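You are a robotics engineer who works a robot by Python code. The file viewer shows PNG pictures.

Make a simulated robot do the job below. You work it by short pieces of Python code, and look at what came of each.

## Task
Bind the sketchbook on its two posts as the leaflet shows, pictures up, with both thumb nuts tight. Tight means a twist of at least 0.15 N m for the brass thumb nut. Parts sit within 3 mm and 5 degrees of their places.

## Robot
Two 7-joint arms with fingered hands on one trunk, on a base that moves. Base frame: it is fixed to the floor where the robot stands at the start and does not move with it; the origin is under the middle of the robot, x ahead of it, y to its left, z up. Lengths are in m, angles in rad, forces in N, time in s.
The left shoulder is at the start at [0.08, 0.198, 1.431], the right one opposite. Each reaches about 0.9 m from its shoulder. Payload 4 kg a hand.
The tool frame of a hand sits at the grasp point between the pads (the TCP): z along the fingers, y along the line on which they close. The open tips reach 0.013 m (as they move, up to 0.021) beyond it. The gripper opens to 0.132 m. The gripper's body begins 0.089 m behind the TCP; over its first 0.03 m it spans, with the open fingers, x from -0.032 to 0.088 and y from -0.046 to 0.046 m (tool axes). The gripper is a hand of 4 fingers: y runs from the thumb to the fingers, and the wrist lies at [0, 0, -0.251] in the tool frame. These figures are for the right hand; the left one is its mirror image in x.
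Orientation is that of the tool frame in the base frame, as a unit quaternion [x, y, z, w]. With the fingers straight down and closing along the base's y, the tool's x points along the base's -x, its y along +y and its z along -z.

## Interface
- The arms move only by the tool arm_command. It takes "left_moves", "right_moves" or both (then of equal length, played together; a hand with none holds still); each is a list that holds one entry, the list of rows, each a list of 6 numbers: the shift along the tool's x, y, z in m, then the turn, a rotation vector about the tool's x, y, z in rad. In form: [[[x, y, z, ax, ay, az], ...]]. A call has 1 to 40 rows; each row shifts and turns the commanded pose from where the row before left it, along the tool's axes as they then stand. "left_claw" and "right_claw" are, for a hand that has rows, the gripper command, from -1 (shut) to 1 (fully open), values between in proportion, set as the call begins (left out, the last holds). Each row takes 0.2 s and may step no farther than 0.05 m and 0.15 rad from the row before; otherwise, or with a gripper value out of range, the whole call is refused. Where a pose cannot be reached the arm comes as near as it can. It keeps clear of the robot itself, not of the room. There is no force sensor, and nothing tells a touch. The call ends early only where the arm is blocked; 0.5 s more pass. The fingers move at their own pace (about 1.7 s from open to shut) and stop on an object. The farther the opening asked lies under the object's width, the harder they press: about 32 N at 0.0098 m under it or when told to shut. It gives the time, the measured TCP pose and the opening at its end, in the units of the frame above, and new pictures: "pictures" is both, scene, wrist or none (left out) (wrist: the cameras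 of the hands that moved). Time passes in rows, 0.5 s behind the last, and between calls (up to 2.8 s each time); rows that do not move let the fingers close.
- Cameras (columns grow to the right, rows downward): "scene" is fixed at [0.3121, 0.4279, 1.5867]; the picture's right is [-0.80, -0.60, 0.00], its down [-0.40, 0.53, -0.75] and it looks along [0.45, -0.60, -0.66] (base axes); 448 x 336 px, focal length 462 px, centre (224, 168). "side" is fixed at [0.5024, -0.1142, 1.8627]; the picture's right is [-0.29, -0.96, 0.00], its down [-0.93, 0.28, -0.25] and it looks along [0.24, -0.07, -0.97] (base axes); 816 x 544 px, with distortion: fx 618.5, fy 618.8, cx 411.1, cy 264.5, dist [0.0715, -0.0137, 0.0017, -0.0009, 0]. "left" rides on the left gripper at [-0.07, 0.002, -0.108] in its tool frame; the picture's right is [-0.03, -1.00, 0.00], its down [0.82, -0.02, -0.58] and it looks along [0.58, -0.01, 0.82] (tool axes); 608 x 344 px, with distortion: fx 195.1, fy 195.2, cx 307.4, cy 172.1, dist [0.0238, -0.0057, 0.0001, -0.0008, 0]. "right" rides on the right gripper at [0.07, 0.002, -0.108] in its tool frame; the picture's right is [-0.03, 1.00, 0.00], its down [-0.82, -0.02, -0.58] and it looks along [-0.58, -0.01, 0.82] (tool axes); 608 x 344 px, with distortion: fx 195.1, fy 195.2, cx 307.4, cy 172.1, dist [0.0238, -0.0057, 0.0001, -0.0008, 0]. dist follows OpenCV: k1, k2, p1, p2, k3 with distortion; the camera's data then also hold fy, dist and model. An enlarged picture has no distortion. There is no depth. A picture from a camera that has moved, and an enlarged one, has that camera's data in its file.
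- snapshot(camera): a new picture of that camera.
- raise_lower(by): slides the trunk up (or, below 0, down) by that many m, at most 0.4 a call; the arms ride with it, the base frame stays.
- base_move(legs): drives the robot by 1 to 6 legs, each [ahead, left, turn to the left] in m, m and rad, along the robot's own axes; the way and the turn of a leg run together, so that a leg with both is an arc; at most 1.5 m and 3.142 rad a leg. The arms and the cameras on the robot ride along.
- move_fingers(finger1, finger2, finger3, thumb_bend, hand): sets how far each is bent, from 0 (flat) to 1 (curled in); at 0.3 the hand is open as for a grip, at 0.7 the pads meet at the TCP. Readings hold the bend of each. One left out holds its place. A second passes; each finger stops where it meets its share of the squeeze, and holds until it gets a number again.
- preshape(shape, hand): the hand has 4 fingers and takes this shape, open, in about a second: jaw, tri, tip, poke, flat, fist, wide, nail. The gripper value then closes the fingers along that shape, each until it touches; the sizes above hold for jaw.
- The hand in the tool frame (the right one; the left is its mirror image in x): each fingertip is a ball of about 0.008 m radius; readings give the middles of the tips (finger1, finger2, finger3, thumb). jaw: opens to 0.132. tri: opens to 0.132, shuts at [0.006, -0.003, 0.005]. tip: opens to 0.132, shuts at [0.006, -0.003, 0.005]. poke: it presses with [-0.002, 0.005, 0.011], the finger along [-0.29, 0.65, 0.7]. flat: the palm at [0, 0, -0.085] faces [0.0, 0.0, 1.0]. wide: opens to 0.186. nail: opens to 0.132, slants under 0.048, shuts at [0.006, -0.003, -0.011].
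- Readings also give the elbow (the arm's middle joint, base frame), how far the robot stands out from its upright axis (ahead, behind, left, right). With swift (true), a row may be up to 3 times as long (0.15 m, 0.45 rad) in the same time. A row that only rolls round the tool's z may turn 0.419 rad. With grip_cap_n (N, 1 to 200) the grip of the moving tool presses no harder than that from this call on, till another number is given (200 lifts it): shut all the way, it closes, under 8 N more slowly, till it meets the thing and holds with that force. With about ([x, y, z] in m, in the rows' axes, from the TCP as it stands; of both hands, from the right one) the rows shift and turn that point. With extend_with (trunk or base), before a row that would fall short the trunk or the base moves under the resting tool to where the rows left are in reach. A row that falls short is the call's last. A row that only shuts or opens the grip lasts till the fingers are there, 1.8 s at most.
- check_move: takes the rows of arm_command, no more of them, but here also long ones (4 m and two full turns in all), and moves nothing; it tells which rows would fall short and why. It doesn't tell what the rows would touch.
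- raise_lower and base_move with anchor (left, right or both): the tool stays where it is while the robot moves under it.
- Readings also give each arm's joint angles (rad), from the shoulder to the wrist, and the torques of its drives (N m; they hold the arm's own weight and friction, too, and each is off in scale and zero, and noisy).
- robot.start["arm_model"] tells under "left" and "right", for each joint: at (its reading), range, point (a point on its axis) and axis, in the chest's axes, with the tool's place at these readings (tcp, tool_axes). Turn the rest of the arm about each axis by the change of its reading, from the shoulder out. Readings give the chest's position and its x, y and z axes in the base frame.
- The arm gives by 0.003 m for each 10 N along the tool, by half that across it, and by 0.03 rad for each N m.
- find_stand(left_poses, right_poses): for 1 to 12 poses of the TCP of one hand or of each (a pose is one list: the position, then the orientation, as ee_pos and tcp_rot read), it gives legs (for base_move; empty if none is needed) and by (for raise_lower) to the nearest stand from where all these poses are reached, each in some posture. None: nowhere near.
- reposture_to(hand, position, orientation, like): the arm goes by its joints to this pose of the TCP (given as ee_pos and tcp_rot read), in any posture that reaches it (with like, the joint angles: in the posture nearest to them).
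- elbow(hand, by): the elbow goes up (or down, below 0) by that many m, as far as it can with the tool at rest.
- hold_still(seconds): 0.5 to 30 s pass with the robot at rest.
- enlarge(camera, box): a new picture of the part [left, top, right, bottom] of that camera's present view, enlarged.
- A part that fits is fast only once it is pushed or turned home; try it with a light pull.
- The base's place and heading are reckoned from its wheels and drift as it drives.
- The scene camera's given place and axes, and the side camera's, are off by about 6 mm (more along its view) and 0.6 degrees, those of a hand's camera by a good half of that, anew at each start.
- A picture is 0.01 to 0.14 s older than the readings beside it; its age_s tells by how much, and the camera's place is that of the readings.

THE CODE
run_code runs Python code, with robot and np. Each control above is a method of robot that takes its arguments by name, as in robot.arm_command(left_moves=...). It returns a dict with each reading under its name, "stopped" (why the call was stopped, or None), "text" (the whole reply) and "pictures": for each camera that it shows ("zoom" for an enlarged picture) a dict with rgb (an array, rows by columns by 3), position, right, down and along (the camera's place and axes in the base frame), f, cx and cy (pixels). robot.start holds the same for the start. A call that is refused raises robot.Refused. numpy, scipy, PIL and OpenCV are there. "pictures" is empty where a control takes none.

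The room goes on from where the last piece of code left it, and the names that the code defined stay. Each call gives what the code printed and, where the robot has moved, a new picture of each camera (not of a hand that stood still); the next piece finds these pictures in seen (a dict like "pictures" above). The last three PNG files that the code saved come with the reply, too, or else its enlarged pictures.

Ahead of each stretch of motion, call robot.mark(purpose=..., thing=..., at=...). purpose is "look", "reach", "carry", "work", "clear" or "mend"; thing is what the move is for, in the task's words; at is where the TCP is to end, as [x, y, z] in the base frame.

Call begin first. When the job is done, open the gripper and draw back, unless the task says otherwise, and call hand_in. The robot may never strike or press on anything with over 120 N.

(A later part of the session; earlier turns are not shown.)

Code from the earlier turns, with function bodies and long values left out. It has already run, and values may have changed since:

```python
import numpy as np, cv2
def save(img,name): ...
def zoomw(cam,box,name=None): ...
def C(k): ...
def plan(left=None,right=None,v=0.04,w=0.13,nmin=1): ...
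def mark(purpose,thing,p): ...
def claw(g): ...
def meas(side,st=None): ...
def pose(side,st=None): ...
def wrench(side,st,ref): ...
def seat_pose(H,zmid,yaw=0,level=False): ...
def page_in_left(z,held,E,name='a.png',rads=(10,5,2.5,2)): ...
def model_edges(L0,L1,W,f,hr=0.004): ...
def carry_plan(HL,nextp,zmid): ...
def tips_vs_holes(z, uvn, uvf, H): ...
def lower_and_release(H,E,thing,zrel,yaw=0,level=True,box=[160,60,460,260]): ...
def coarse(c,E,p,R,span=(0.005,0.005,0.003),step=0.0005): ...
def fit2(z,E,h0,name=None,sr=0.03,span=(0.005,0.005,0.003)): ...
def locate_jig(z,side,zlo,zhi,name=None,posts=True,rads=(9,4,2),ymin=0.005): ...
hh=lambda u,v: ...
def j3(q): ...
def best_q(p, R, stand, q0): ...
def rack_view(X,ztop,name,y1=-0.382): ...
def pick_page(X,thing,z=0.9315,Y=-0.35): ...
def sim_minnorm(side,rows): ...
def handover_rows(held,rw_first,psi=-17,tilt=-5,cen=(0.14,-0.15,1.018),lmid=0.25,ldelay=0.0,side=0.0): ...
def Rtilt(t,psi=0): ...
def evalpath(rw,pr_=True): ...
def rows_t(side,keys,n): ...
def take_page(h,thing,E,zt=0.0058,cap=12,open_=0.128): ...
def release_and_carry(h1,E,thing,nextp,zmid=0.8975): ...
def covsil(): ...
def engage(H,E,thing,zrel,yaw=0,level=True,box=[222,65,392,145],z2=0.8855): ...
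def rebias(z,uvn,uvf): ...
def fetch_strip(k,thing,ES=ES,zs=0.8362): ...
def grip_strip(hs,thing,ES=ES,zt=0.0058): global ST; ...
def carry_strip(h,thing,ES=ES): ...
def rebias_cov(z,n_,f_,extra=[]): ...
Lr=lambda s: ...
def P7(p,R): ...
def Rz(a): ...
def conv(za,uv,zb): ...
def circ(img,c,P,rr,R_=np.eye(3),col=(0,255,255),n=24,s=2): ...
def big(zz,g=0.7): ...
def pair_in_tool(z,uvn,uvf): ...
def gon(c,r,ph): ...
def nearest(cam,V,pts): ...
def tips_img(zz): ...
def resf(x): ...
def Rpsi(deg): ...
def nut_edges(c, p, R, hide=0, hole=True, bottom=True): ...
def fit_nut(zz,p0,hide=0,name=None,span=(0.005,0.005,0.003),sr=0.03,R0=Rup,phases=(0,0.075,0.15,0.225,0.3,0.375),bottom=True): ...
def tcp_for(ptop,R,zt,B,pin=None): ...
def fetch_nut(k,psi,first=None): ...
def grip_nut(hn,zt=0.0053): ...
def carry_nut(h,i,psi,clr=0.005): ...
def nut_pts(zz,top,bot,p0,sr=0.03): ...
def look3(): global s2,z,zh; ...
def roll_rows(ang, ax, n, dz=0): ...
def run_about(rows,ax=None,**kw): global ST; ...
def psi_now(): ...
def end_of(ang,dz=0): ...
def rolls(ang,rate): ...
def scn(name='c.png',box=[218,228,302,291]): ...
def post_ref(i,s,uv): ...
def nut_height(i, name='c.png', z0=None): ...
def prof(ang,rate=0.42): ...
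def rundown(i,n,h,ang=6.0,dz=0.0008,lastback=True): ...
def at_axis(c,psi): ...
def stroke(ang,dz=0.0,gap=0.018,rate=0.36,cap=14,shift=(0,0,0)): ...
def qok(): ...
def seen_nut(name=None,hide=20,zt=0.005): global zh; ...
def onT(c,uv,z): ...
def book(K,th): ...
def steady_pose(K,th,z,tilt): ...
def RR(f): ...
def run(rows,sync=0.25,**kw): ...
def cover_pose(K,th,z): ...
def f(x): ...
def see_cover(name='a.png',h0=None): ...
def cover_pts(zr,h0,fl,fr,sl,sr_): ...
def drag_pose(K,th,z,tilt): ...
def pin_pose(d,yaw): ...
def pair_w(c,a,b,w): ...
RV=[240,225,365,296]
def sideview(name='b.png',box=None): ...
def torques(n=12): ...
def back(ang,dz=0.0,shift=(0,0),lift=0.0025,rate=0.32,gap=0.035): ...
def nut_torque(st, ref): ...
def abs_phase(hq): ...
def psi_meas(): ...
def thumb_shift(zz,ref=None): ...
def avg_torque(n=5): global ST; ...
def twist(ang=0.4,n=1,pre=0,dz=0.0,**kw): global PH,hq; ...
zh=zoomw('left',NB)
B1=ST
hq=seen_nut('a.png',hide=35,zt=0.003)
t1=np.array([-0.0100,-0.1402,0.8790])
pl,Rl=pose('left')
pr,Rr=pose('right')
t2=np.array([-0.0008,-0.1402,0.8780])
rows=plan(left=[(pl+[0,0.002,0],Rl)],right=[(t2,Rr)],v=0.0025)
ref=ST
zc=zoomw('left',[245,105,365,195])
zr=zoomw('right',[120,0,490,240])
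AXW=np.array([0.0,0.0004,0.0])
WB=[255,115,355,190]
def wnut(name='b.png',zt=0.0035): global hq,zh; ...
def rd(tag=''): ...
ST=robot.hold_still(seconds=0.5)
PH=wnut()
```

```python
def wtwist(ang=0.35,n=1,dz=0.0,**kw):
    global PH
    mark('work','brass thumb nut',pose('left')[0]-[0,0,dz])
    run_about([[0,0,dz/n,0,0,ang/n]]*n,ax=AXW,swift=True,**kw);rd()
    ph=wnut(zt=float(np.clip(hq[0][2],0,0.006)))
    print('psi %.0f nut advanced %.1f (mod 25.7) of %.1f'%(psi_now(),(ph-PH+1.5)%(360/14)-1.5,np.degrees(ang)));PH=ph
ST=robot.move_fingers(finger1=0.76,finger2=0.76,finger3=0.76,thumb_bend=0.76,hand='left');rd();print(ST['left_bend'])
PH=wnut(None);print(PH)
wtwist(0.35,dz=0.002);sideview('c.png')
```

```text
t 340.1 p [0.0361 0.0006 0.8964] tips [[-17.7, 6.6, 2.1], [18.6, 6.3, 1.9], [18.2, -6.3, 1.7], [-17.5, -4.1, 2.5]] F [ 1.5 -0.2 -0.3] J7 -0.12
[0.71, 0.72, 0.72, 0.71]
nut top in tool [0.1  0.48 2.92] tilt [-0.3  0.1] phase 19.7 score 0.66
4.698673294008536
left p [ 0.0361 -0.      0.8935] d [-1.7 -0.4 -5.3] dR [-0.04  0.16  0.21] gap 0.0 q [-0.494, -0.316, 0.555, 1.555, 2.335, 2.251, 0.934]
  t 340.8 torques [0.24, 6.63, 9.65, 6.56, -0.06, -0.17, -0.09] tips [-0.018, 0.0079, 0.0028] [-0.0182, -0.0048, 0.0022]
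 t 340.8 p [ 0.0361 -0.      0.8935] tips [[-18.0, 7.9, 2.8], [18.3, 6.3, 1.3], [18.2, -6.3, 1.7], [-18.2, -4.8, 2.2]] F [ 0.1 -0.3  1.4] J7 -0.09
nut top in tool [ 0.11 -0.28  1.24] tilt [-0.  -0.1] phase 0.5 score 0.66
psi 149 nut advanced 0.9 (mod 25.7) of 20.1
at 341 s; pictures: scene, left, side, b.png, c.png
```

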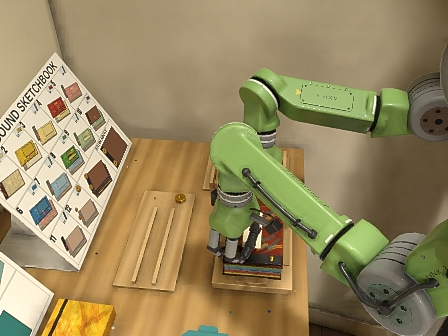

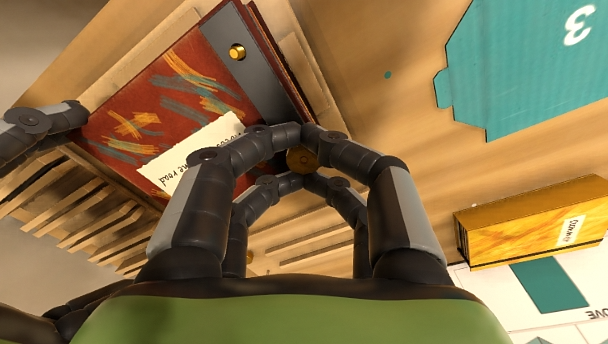

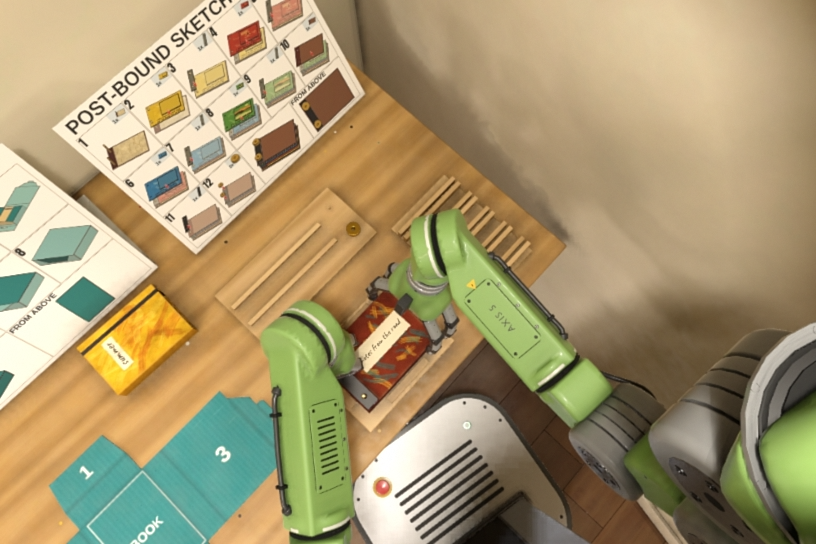

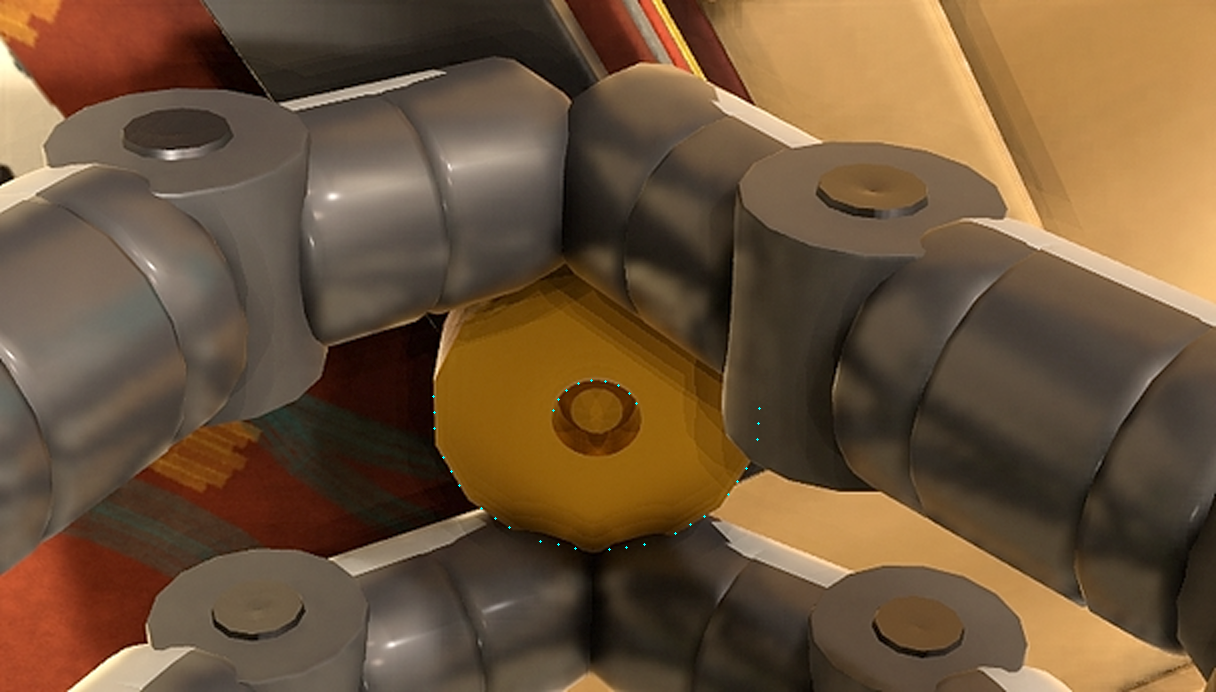

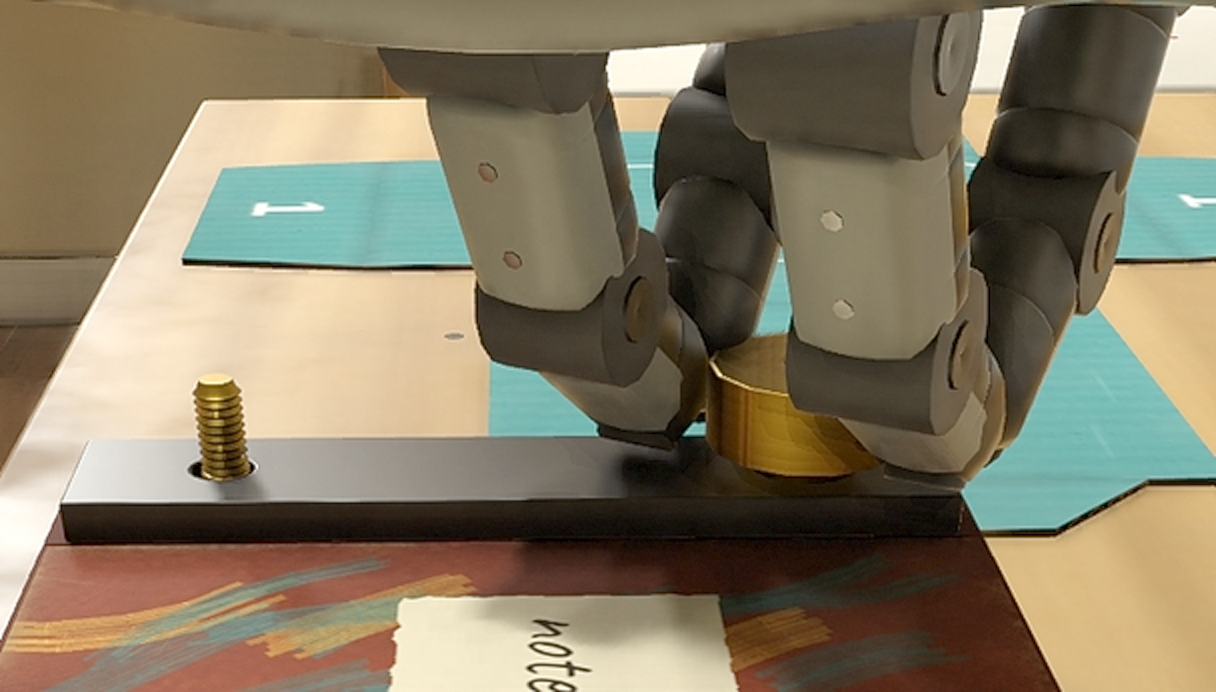

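```python
def tipshift(za,zb):
    def ed(z):
        g=cv2.GaussianBlur(np.log(cv2.cvtColor(big(z,0.85),cv2.COLOR_RGB2GRAY).astype(np.float32)+10),(0,0),1.5);return np.minimum(np.hypot(cv2.Sobel(g,cv2.CV_32F,1,0),cv2.Sobel(g,cv2.CV_32F,0,1)),0.3)
    a,b=ed(za),ed(zb);o=[]
    for (x0,y0,x1,y1) in((110,95,245,170),(805,155,940,235),(430,45,700,110)):
        W=40;m=cv2.matchTemplate(b[y0-W:y1+W,x0-W:x1+W],a[y0:y1,x0:x1],cv2.TM_CCOEFF_NORMED);_,v,_,l=cv2.minMaxLoc(m);o.append((l[0]-W,l[1]-W,round(v,2)))
    return o
z0=zh;T0=[ST['left_joint torques']]
for k in range(3): ST=robot.hold_still(seconds=0.5);T0.append(ST['left_joint torques'])
B1={'left_joint angles':ST['left_joint angles'],'left_joint torques':np.mean(T0,0)};rd('base');wnut(None,0.001);z0=zh
mark('work','brass thumb nut',pose('left')[0]-[0,0,0.006])
run_about([[0,0,0.006,0,0,0]],ax=AXW);rd();wnut('a.png',0.0);print(tipshift(z0,zh),zh.get('age_s'))
for k in range(4):
    ST=robot.hold_still(seconds=0.5);rd();wnut('b.png',0.0);print(tipshift(z0,zh))
sideview('c.png')
```

```text
base t 342.3 p [0.0362 0.0001 0.8933] tips [[-18.0, 7.9, 2.8], [18.3, 6.3, 1.3], [17.7, -6.4, 1.3], [-18.2, -4.8, 2.2]] F [ 0.1 -0.6 -0.3] J7 -0.09
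nut top in tool [ 0.08 -0.19  0.81] tilt [ 0.1 -0.1] phase 0.2 score 0.65
left p [ 0.036  -0.0011  0.8923] d [-1.9 -1.5 -0.5] dR [-0.1   0.06  0.56] gap 0.0 q [-0.494, -0.309, 0.546, 1.55, 2.342, 2.241, 0.946]
  t 342.8 torques [-1.11, 3.66, 5.48, 2.55, 0.26, 0.05, -0.09] tips [-0.018, 0.0079, 0.0028] [-0.019, -0.0036, 0.0015]
 t 342.8 p [ 0.036  -0.0011  0.8923] tips [[-18.0, 7.9, 2.8], [18.3, 6.3, 1.3], [17.7, -6.4, 1.3], [-19.0, -3.6, 1.5]] F [-0.9  5.3 15.1] J7 -0.09
nut top in tool [ 0.11 -0.38 -0.45] tilt [-0.1 -0.1] phase 1.2 score 0.75
[(1, 0, 0.96), (4, 1, 0.95), (0, 1, 0.87)] 0.038
 t 343.3 p [ 0.0359 -0.0013  0.8923] tips [[-18.0, 7.9, 2.8], [18.3, 6.3, 1.3], [17.7, -6.4, 1.3], [-19.0, -3.6, 1.5]] F [-1.2  3.6 13.5] J7 -0.03
nut top in tool [ 0.   -0.41 -0.66] tilt [0. 0.] phase 0.9 score 0.73
[(0, 0, 0.95), (5, 2, 0.95), (0, 2, 0.87)]
 t 343.8 p [ 0.036  -0.0014  0.8923] tips [[-18.0, 7.9, 2.8], [18.3, 6.3, 1.3], [17.7, -6.4, 1.3], [-19.0, -3.6, 1.5]] F [-0.   2.9 11.4] J7 -0.06
nut top in tool [-0.05 -0.41 -0.73] tilt [-0. -0.] phase 0.1 score 0.73
[(0, 0, 0.95), (5, 2, 0.95), (0, 2, 0.88)]
 t 344.3 p [ 0.036  -0.0015  0.8923] tips [[-18.0, 7.9, 2.8], [18.3, 6.3, 1.3], [17.7, -6.4, 1.3], [-19.0, -3.6, 1.5]] F [-0.5  3.9 12.4] J7 0.02
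nut top in tool [ 0.03 -0.38 -0.62] tilt [0.  0.1] phase 0.6 score 0.73
[(0, 0, 0.95), (5, 2, 0.95), (0, 2, 0.88)]
 t 344.8 p [ 0.0361 -0.0015  0.8923] tips [[-18.0, 7.9, 2.8], [18.3, 6.3, 1.3], [17.7, -6.4, 1.3], [-19.0, -3.6, 1.5]] F [-0.3  2.4 11.4] J7 -0.06
nut top in tool [ 0.03 -0.36 -0.62] tilt [0.1 0.1] phase 0.9 score 0.74
[(0, 0, 0.95), (5, 2, 0.95), (0, 2, 0.88)]
at 345 s; pictures: scene, side, a.png, b.png, c.png
```

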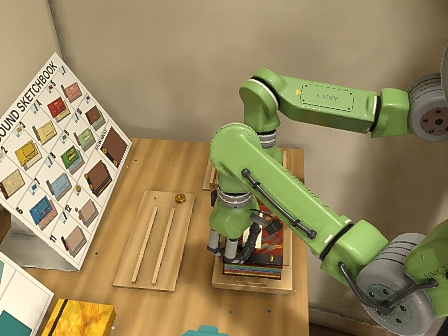

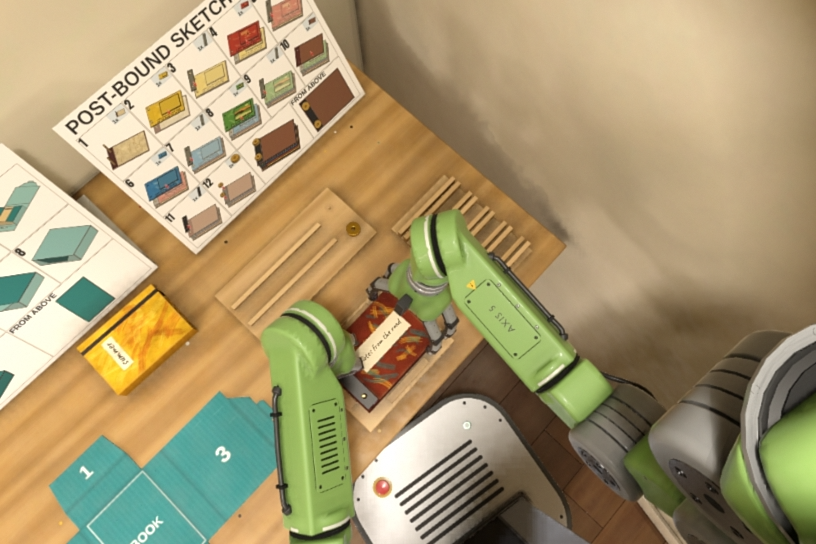

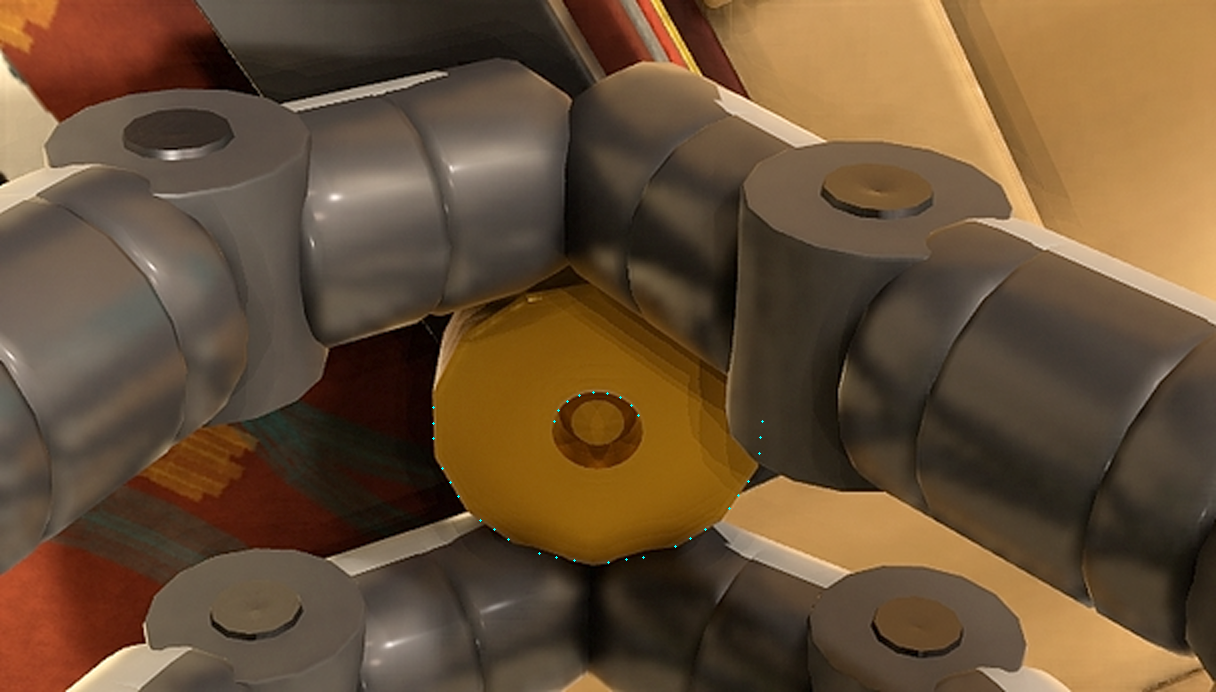

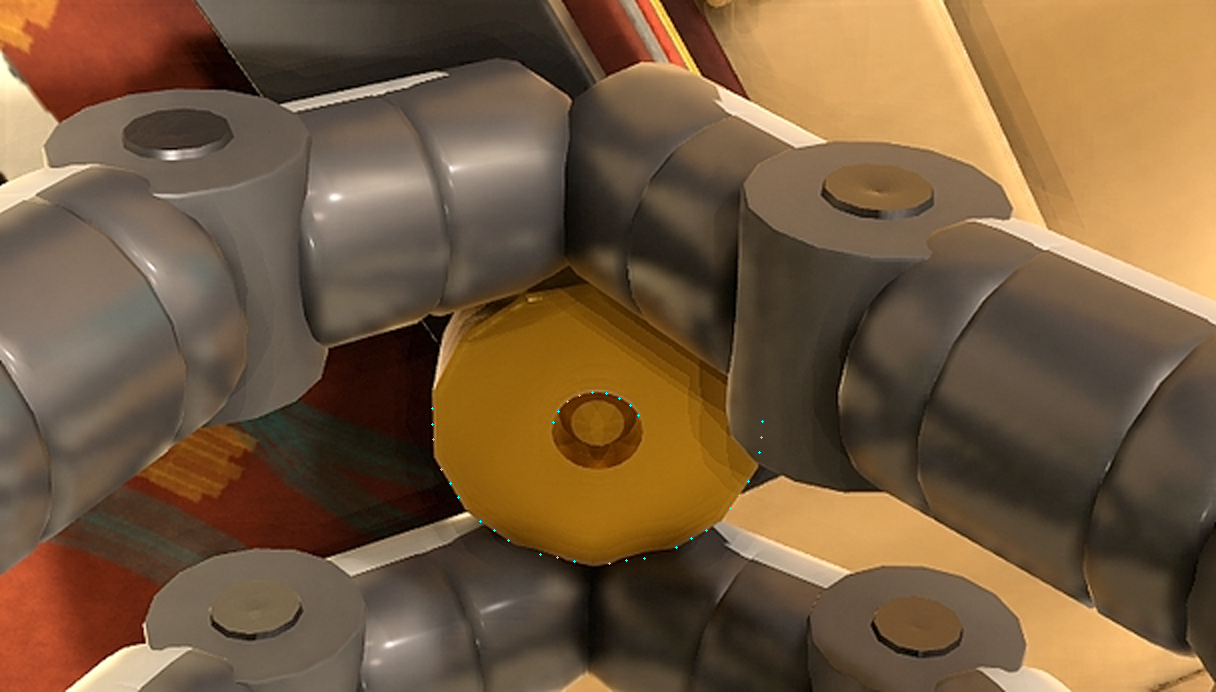

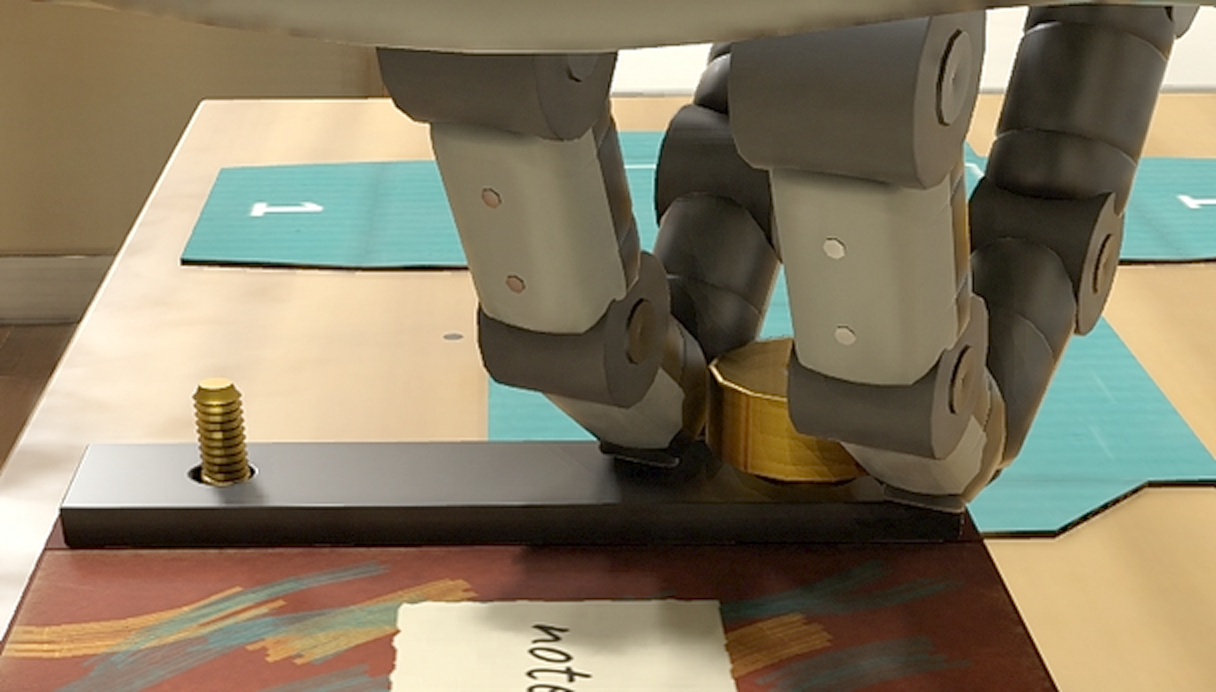

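```python
ang=np.radians(psi_now()-90)
mark('work','brass thumb nut',pose('left')[0]+[0,0,0.006])
run_about([[0,0,-0.0055,0,0,0],[0.]*6]+[[0,0,0,0,0,ang/3]]*3,ax=AXW,swift=True);rd()
ph=wnut('a.png',0.001);print(ph,PH)
zr=zoomw('right',[255,225,315,270]);save(np.ascontiguousarray(big(zr,0.6)[::-1,::-1]),'b.png');print(RV);sideview('c.png')
```

```text
left p [0.0368 0.0006 0.8934] d [-1.2  0.6 -4.9] dR [0.2  0.11 0.05] gap 0.0 q [-0.497, -0.372, 0.667, 1.473, 2.354, 2.213, -0.072]
  t 346.3 torques [0.34, 6.53, 10.53, 6.92, -0.04, -0.06, 0.02] tips [-0.0175, 0.0044, 0.0016] [-0.0176, -0.0026, 0.0016]
 t 346.3 p [0.0368 0.0006 0.8934] tips [[-17.5, 4.4, 1.6], [17.4, 4.9, -0.2], [17.8, -4.9, 0.5], [-17.6, -2.6, 1.6]] F [ 0.8 -0.8 -2.9] J7 0.02
nut top in tool [-0.09  1.12  0.65] tilt [-0.1  0. ] phase 17.2 score 0.70
4.252871936668669 5.582373145146995
[240, 225, 365, 296]
at 346 s; pictures: scene, left, side, a.png, b.png, c.png
```

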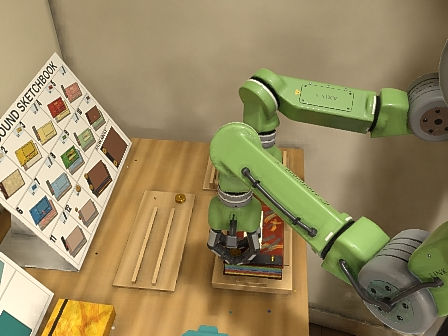

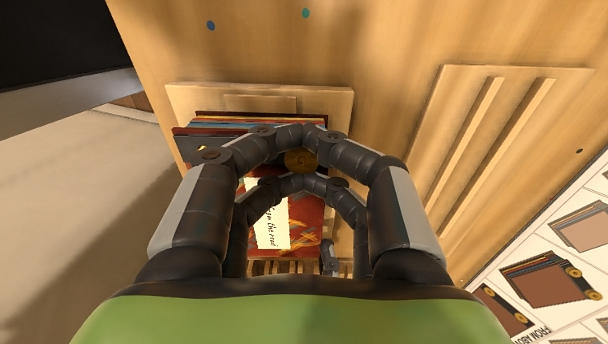

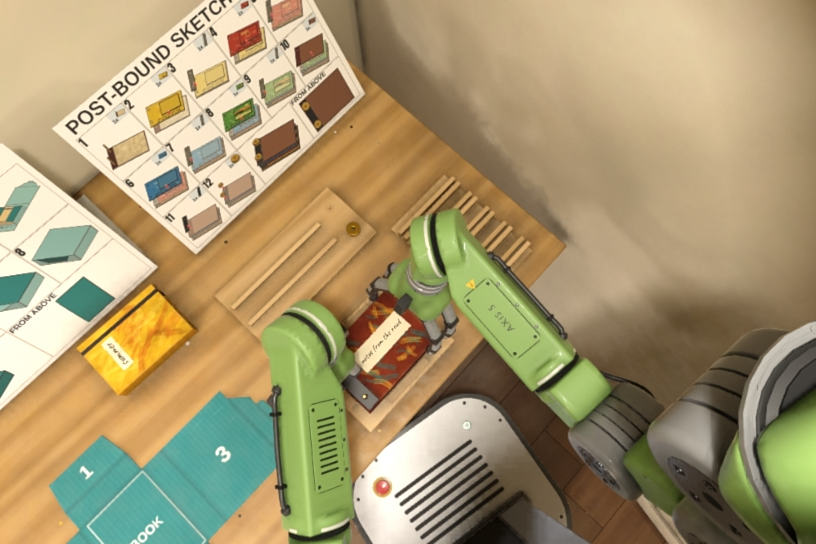

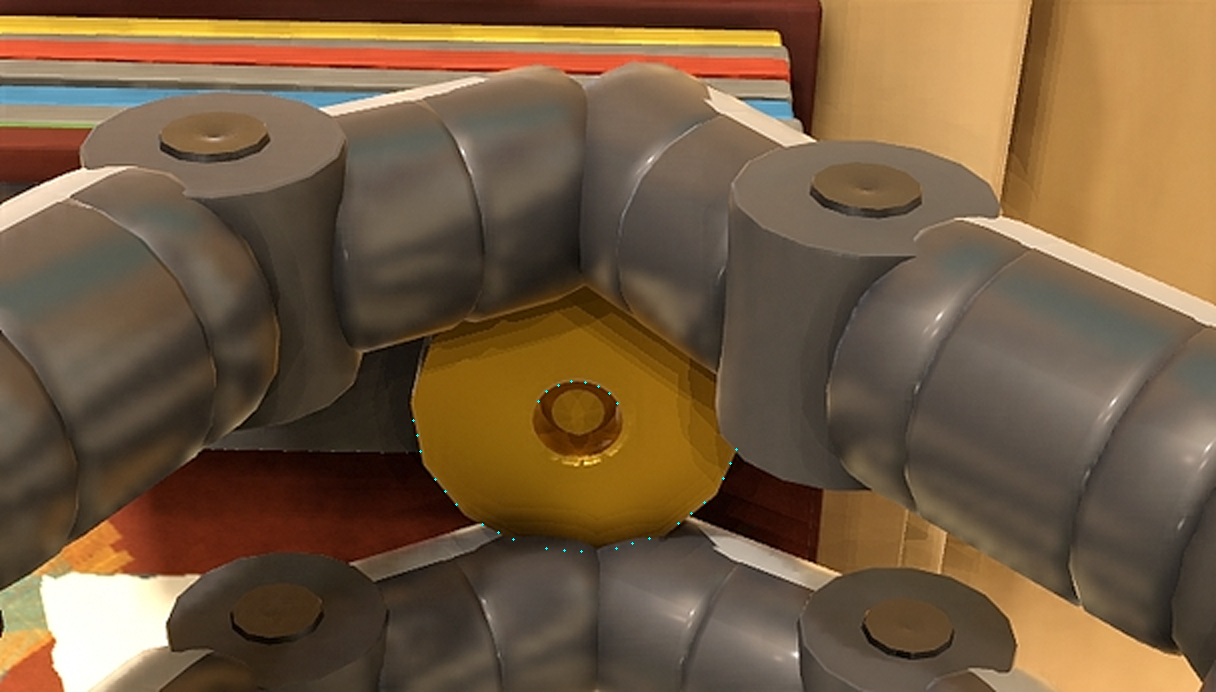

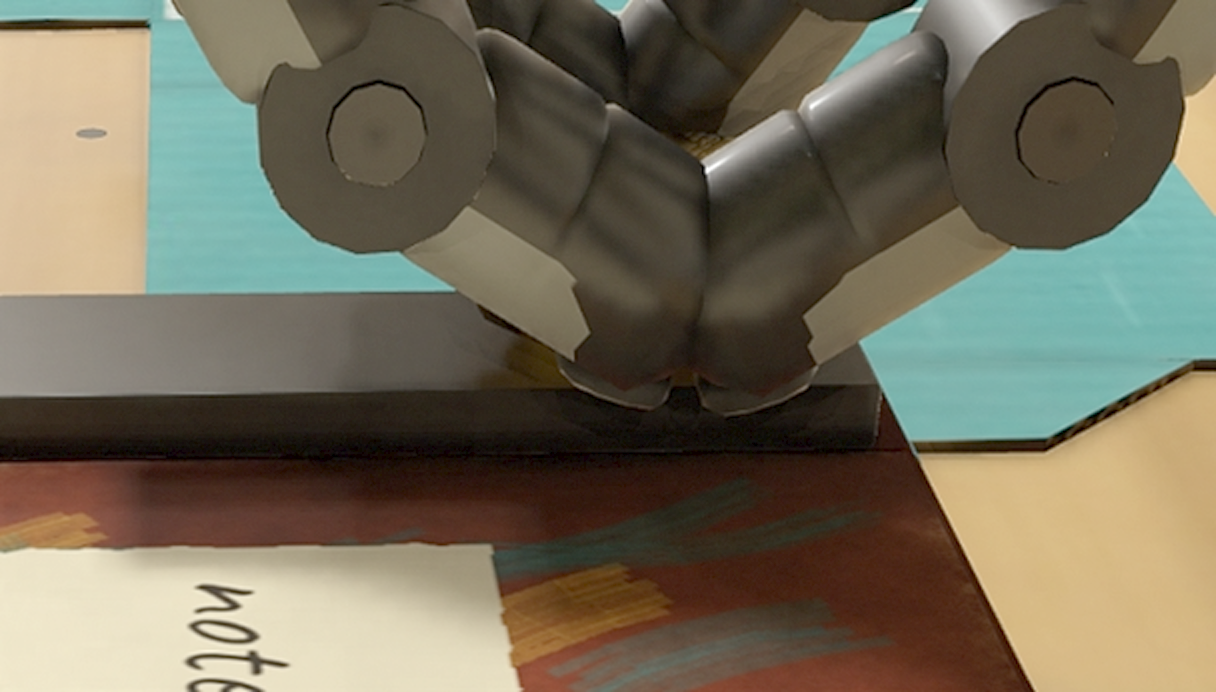

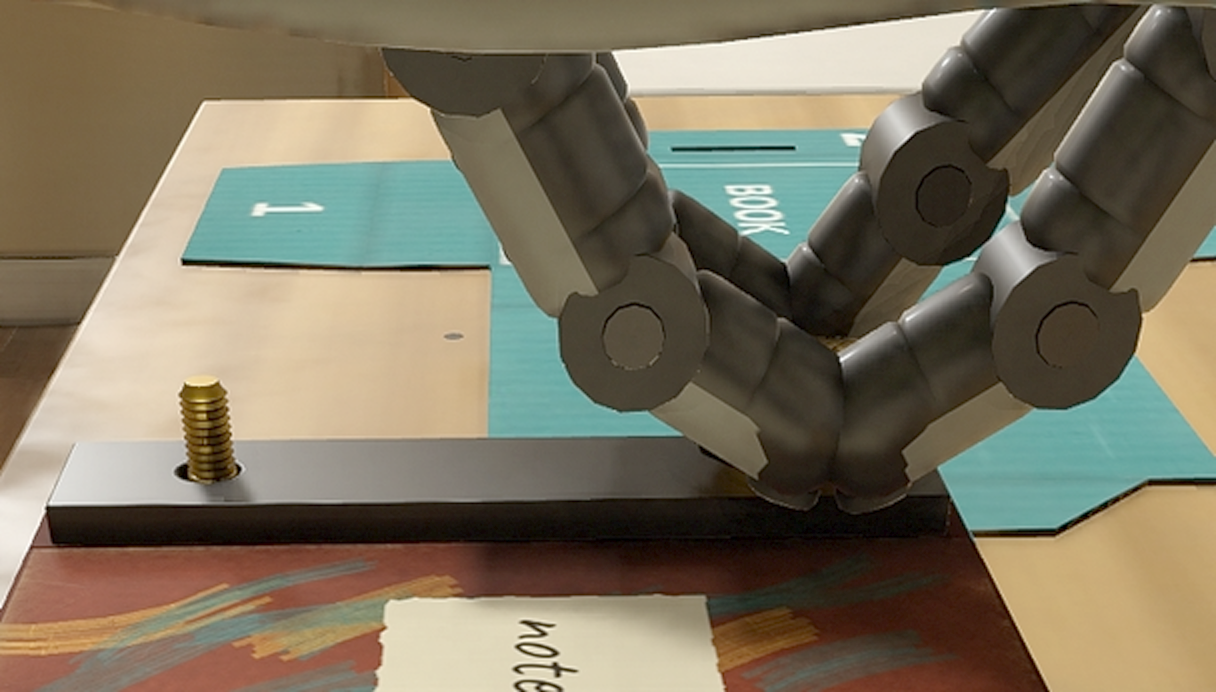

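```python
mark('work','brass thumb nut',pose('left')[0])
ST=robot.preshape(shape='nail',hand='left');rd();print(ST['left_bend'],ST['left_finger_gap'])
sideview('a.png',[200,200,400,313]);wnut('b.png',0.001)
```

```text
t 347.2 p [0.0369 0.0005 0.8932] tips [[-18.0, 72.6, 5.5], [17.9, 71.9, 6.6], [17.8, -72.0, 5.7], [-19.3, -72.2, 4.9]] F [ 1.2 -0.2 -1.9] J7 0.0
[0.31, 0.31, 0.31, 0.34] 0.1201
nut top in tool [-0.19  1.09  0.48] tilt [0.  0.4] phase 18.0 score 0.98
at 347 s; pictures: scene, left, side, a.png, b.png
```

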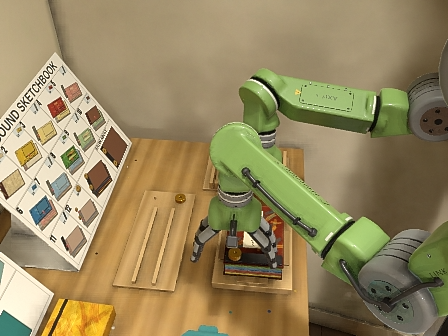

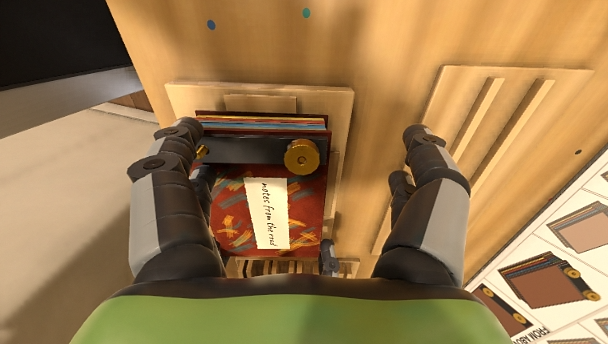

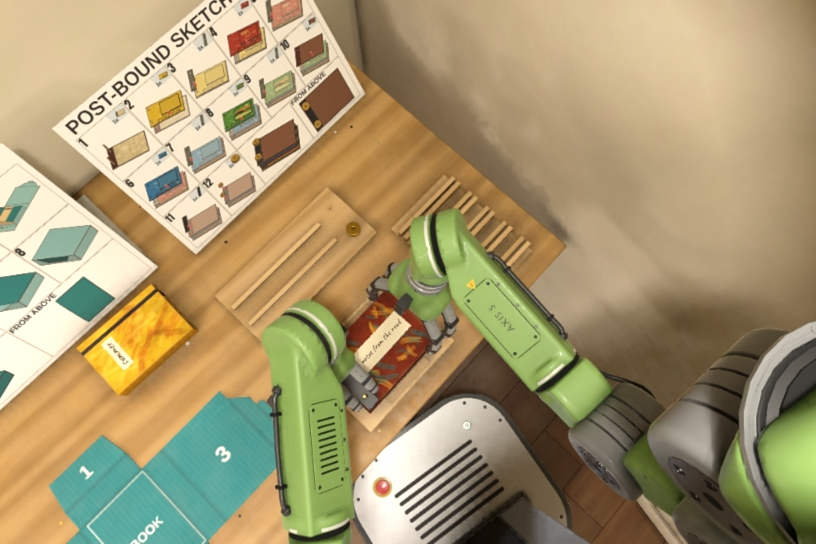

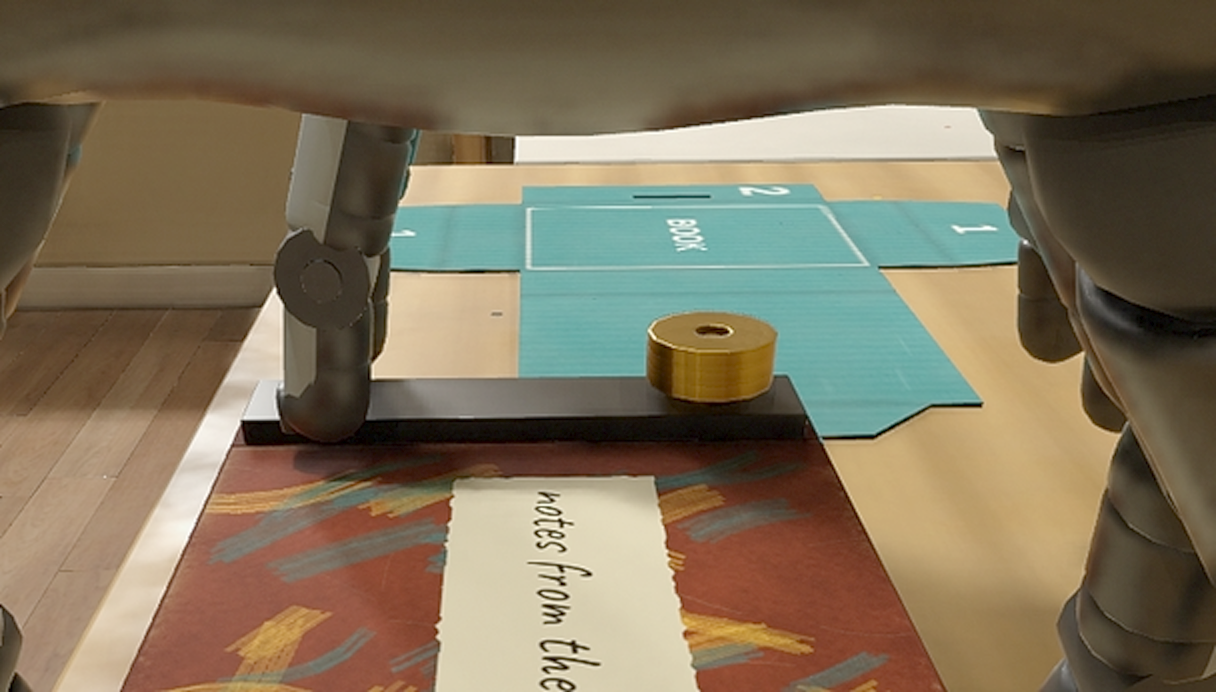

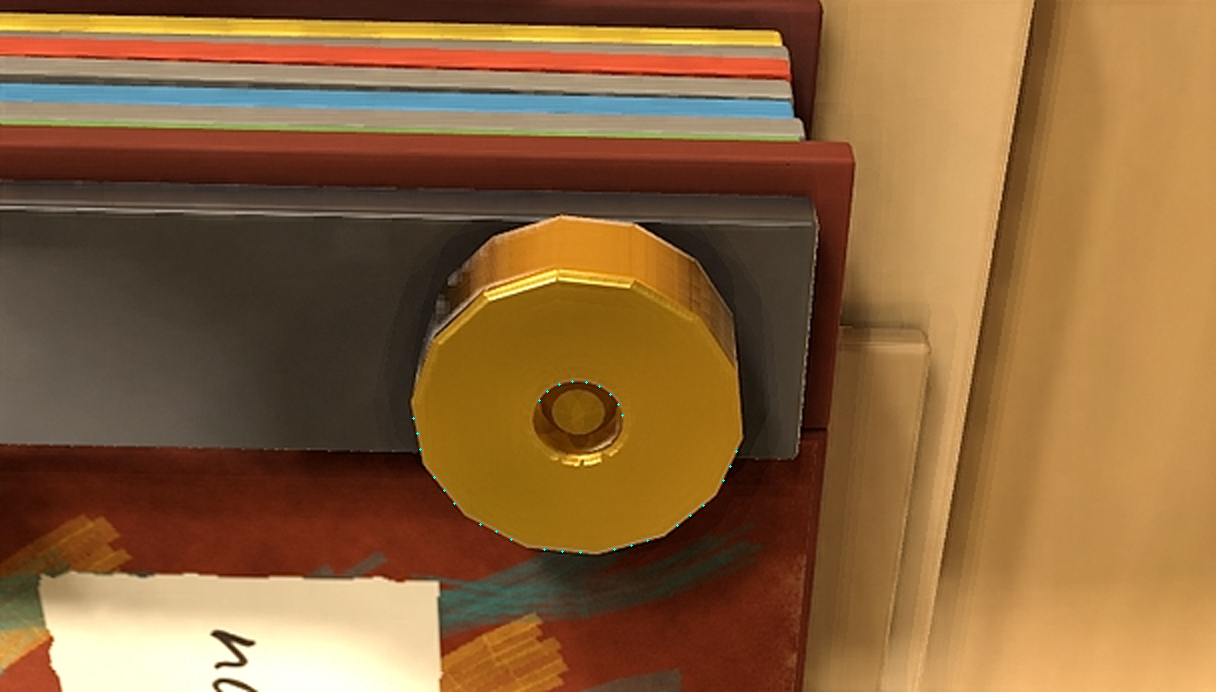

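```python
mark('reach','brass thumb nut',pose('left')[0]+[0,-0.018,0.004])
run_about([[0,0,-0.004,0,0,0]]+[[0.]*6]*5+[[0.0045,0.00015,0,0,0,0]]*4,ax=AXW,left_claw=claw(0.036),grip_cap_n=200);rd();print(ST['left_bend'],ST['left_finger_gap'])
hq=seen_nut('a.png',zt=0.0045);print(abs_phase(hq));sideview('b.png');s=scn()
```

```text
left p [ 0.037  -0.0178  0.8968] d [-0.5  0.2 -5.5] dR [0.3  0.17 0.37] gap 0.0336 q [-0.536, -0.33, 0.663, 1.442, 2.346, 2.227, -0.037]
  t 349.8 torques [-0.41, 7.39, 11.07, 6.86, -0.14, 0.02, 0.01] tips [-0.0178, 0.0263, -0.0098] [-0.0191, -0.0261, -0.0097]
 t 349.8 p [ 0.037  -0.0178  0.8968] tips [[-17.8, 26.3, -9.8], [18.6, 25.3, -11.6], [17.7, -25.2, -11.2], [-19.1, -26.1, -9.7]] F [ 0.2  1.6 -1.9] J7 0.01
[0.64, 0.64, 0.64, 0.48] 0.0336
nut top in tool [-17.79   1.49   4.2 ] tilt [0.1 0.5] phase 17.5 score 0.91
4.275456725585315
at 350 s; pictures: scene, left, side, a.png, b.png, c.png
```

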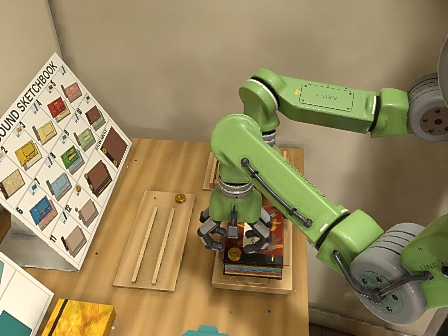

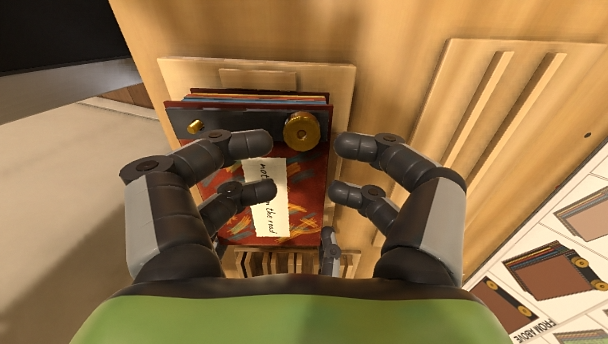

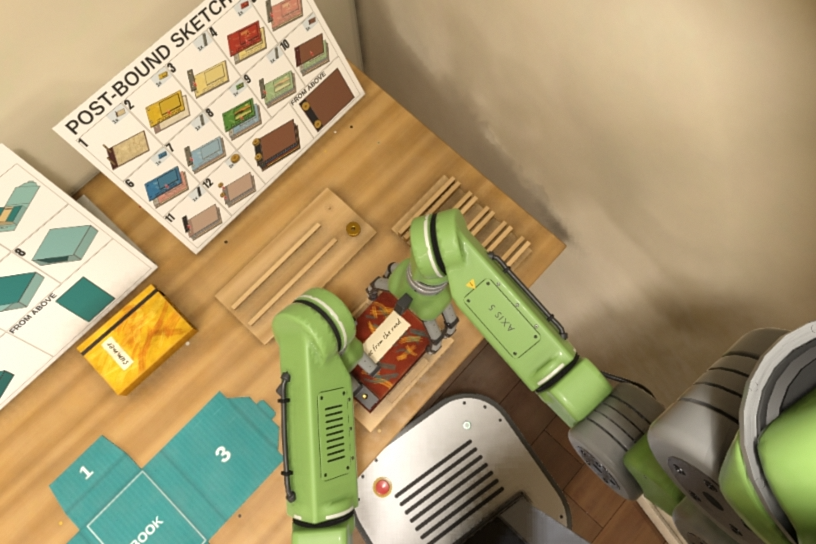

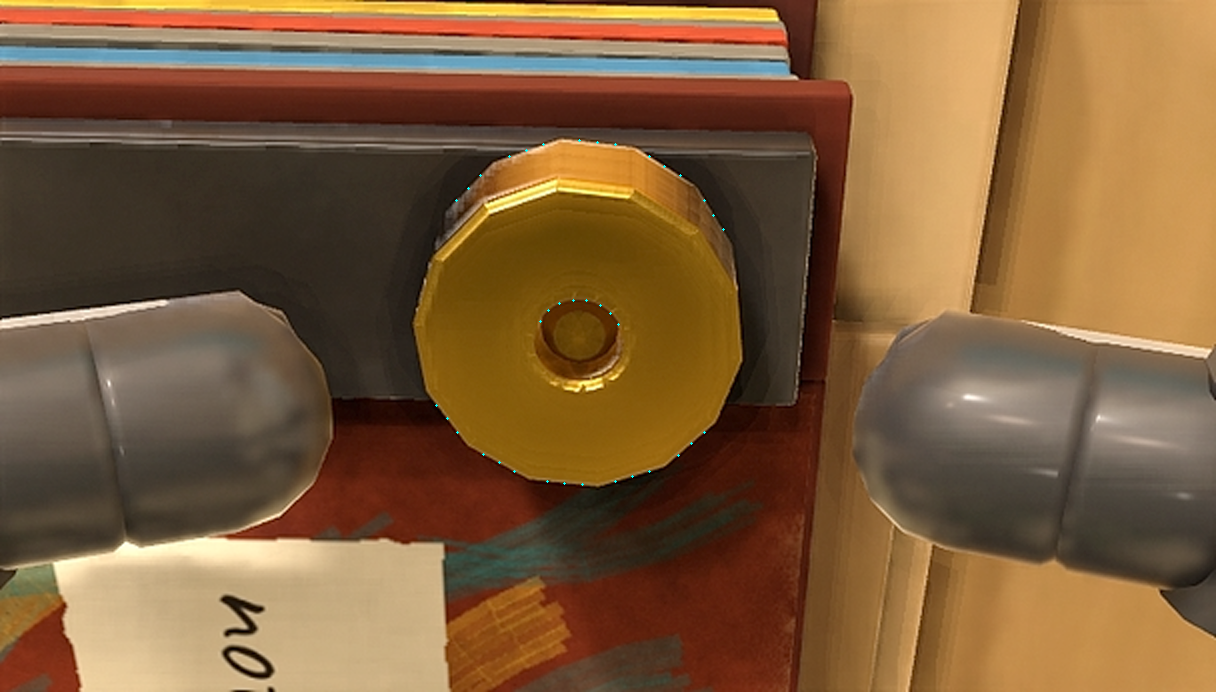

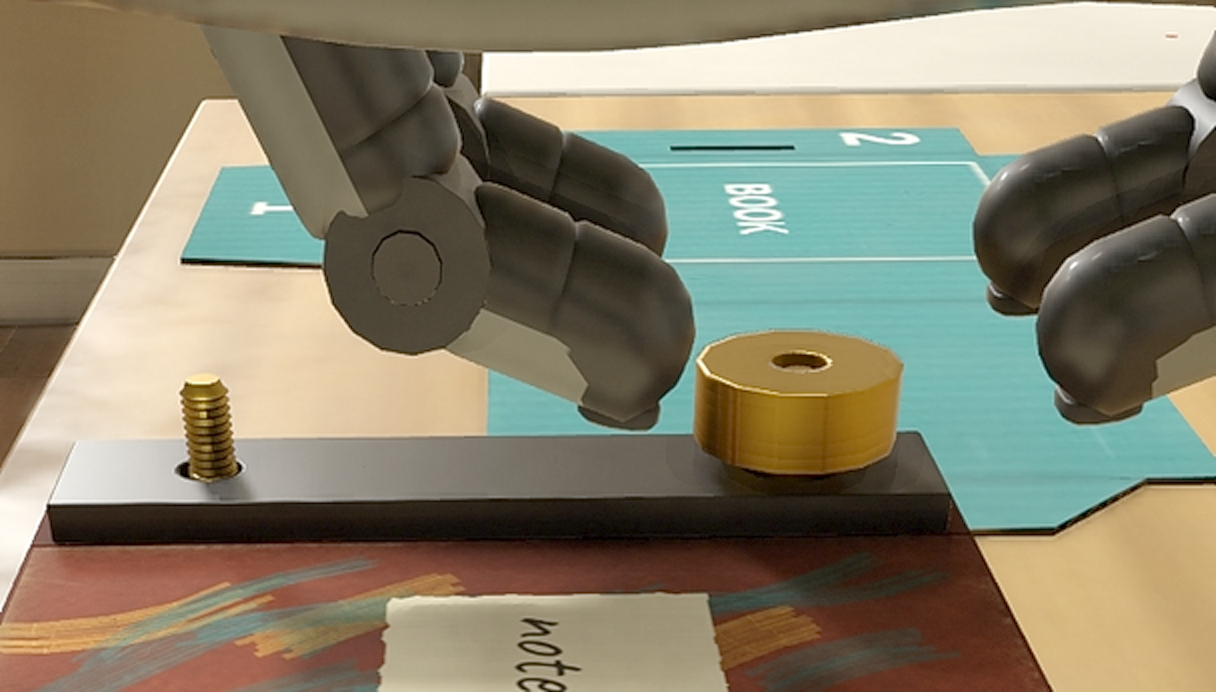

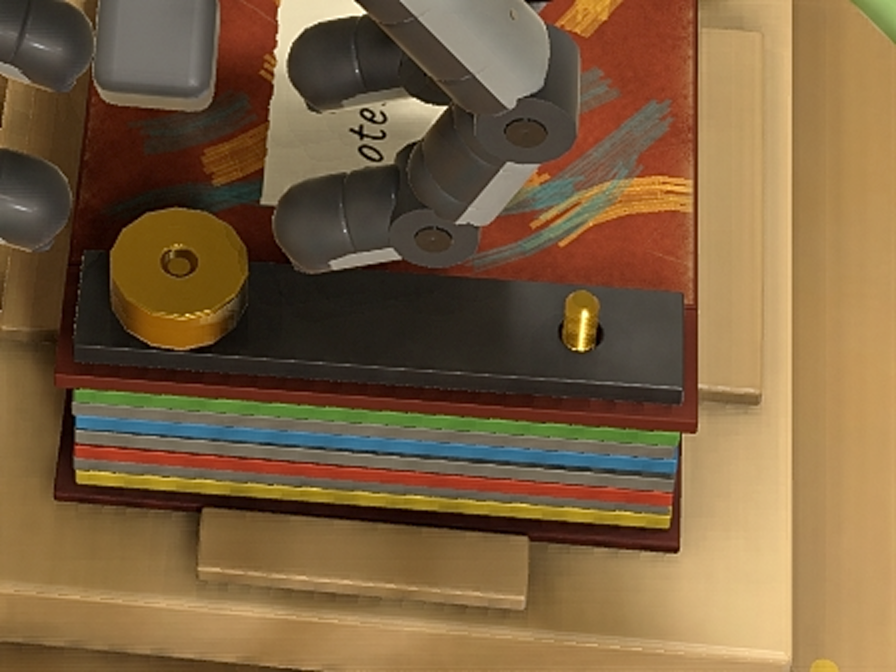

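```python
pl,Rl=pose('left');pr,Rr=pose('right')
tl=pl+Rl@np.array([0.0005,0.0012,0.0137]);tr=pr+[-0.0015,0,0.009]
mark('reach','brass thumb nut',tl-[0,0,0.0055])
rows=plan(left=[(tl,Rl)],right=[(tr,Rr)],v=0.005);run(rows,sync=0,right_claw=claw(0.116));refR=ST
mark('work','sketchbook',tr-[0,0,0.003])
rows=plan(right=[(tr-[0,0,0.0085],Rr)],v=0.003);rows['right']=[[0.]*6]*2+rows['right'];run(rows,sync=0,right_claw=claw(0.085))
print('right force',wrench('right',ST,refR).round(1),ST['right_fingertips']);rd()
hq=seen_nut('a.png',zt=-0.0095);print(abs_phase(hq));sideview('b.png')
zr=zoomw('right',[120,0,490,240]);save(np.ascontiguousarray(big(zr,0.65)[::-1,::-1]),'c.png')
```

```text
left p [ 0.0346 -0.0189  0.8843] d [-1.7 -0.5 -4.3] dR [0.2  0.11 0.37] gap 0.034 q [-0.543, -0.316, 0.623, 1.433, 2.381, 2.169, 0.005]
right p [-0.0002 -0.1404  0.8857] d [ 2.1 -0.2 -1.3] dR [-0.01  0.06 -0.38] gap 0.1147 q [-0.119, -0.579, 0.866, 1.381, 2.677, 2.084, -0.782]
right p [ 0.0006 -0.1409  0.8807] d [ 2.9 -0.7  2.2] dR [ 0.05 -0.05 -0.29] gap 0.0878 q [-0.113, -0.565, 0.852, 1.37, 2.691, 2.066, -0.782]
right force [0.3 2.  7.1] [[0.0181, 0.0502, 0.0057], [-0.0187, 0.0551, 0.0038], [-0.0173, -0.0537, 0.0039], [0.0178, -0.0496, 0.0047]]
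 t 353.9 p [ 0.0339 -0.0176  0.8832] tips [[-17.8, 26.3, -9.8], [18.6, 25.3, -11.6], [17.8, -26.2, -11.5], [-19.1, -26.1, -9.7]] F [ 1.1 -0.7 -3.7] J7 -0.05
nut top in tool [-18.33  -0.83  -9.4 ] tilt [0.1 0.5] phase 23.2 score 0.92
10.002605795652812
at 354 s; pictures: scene, right, left, side, a.png, b.png, c.png
```

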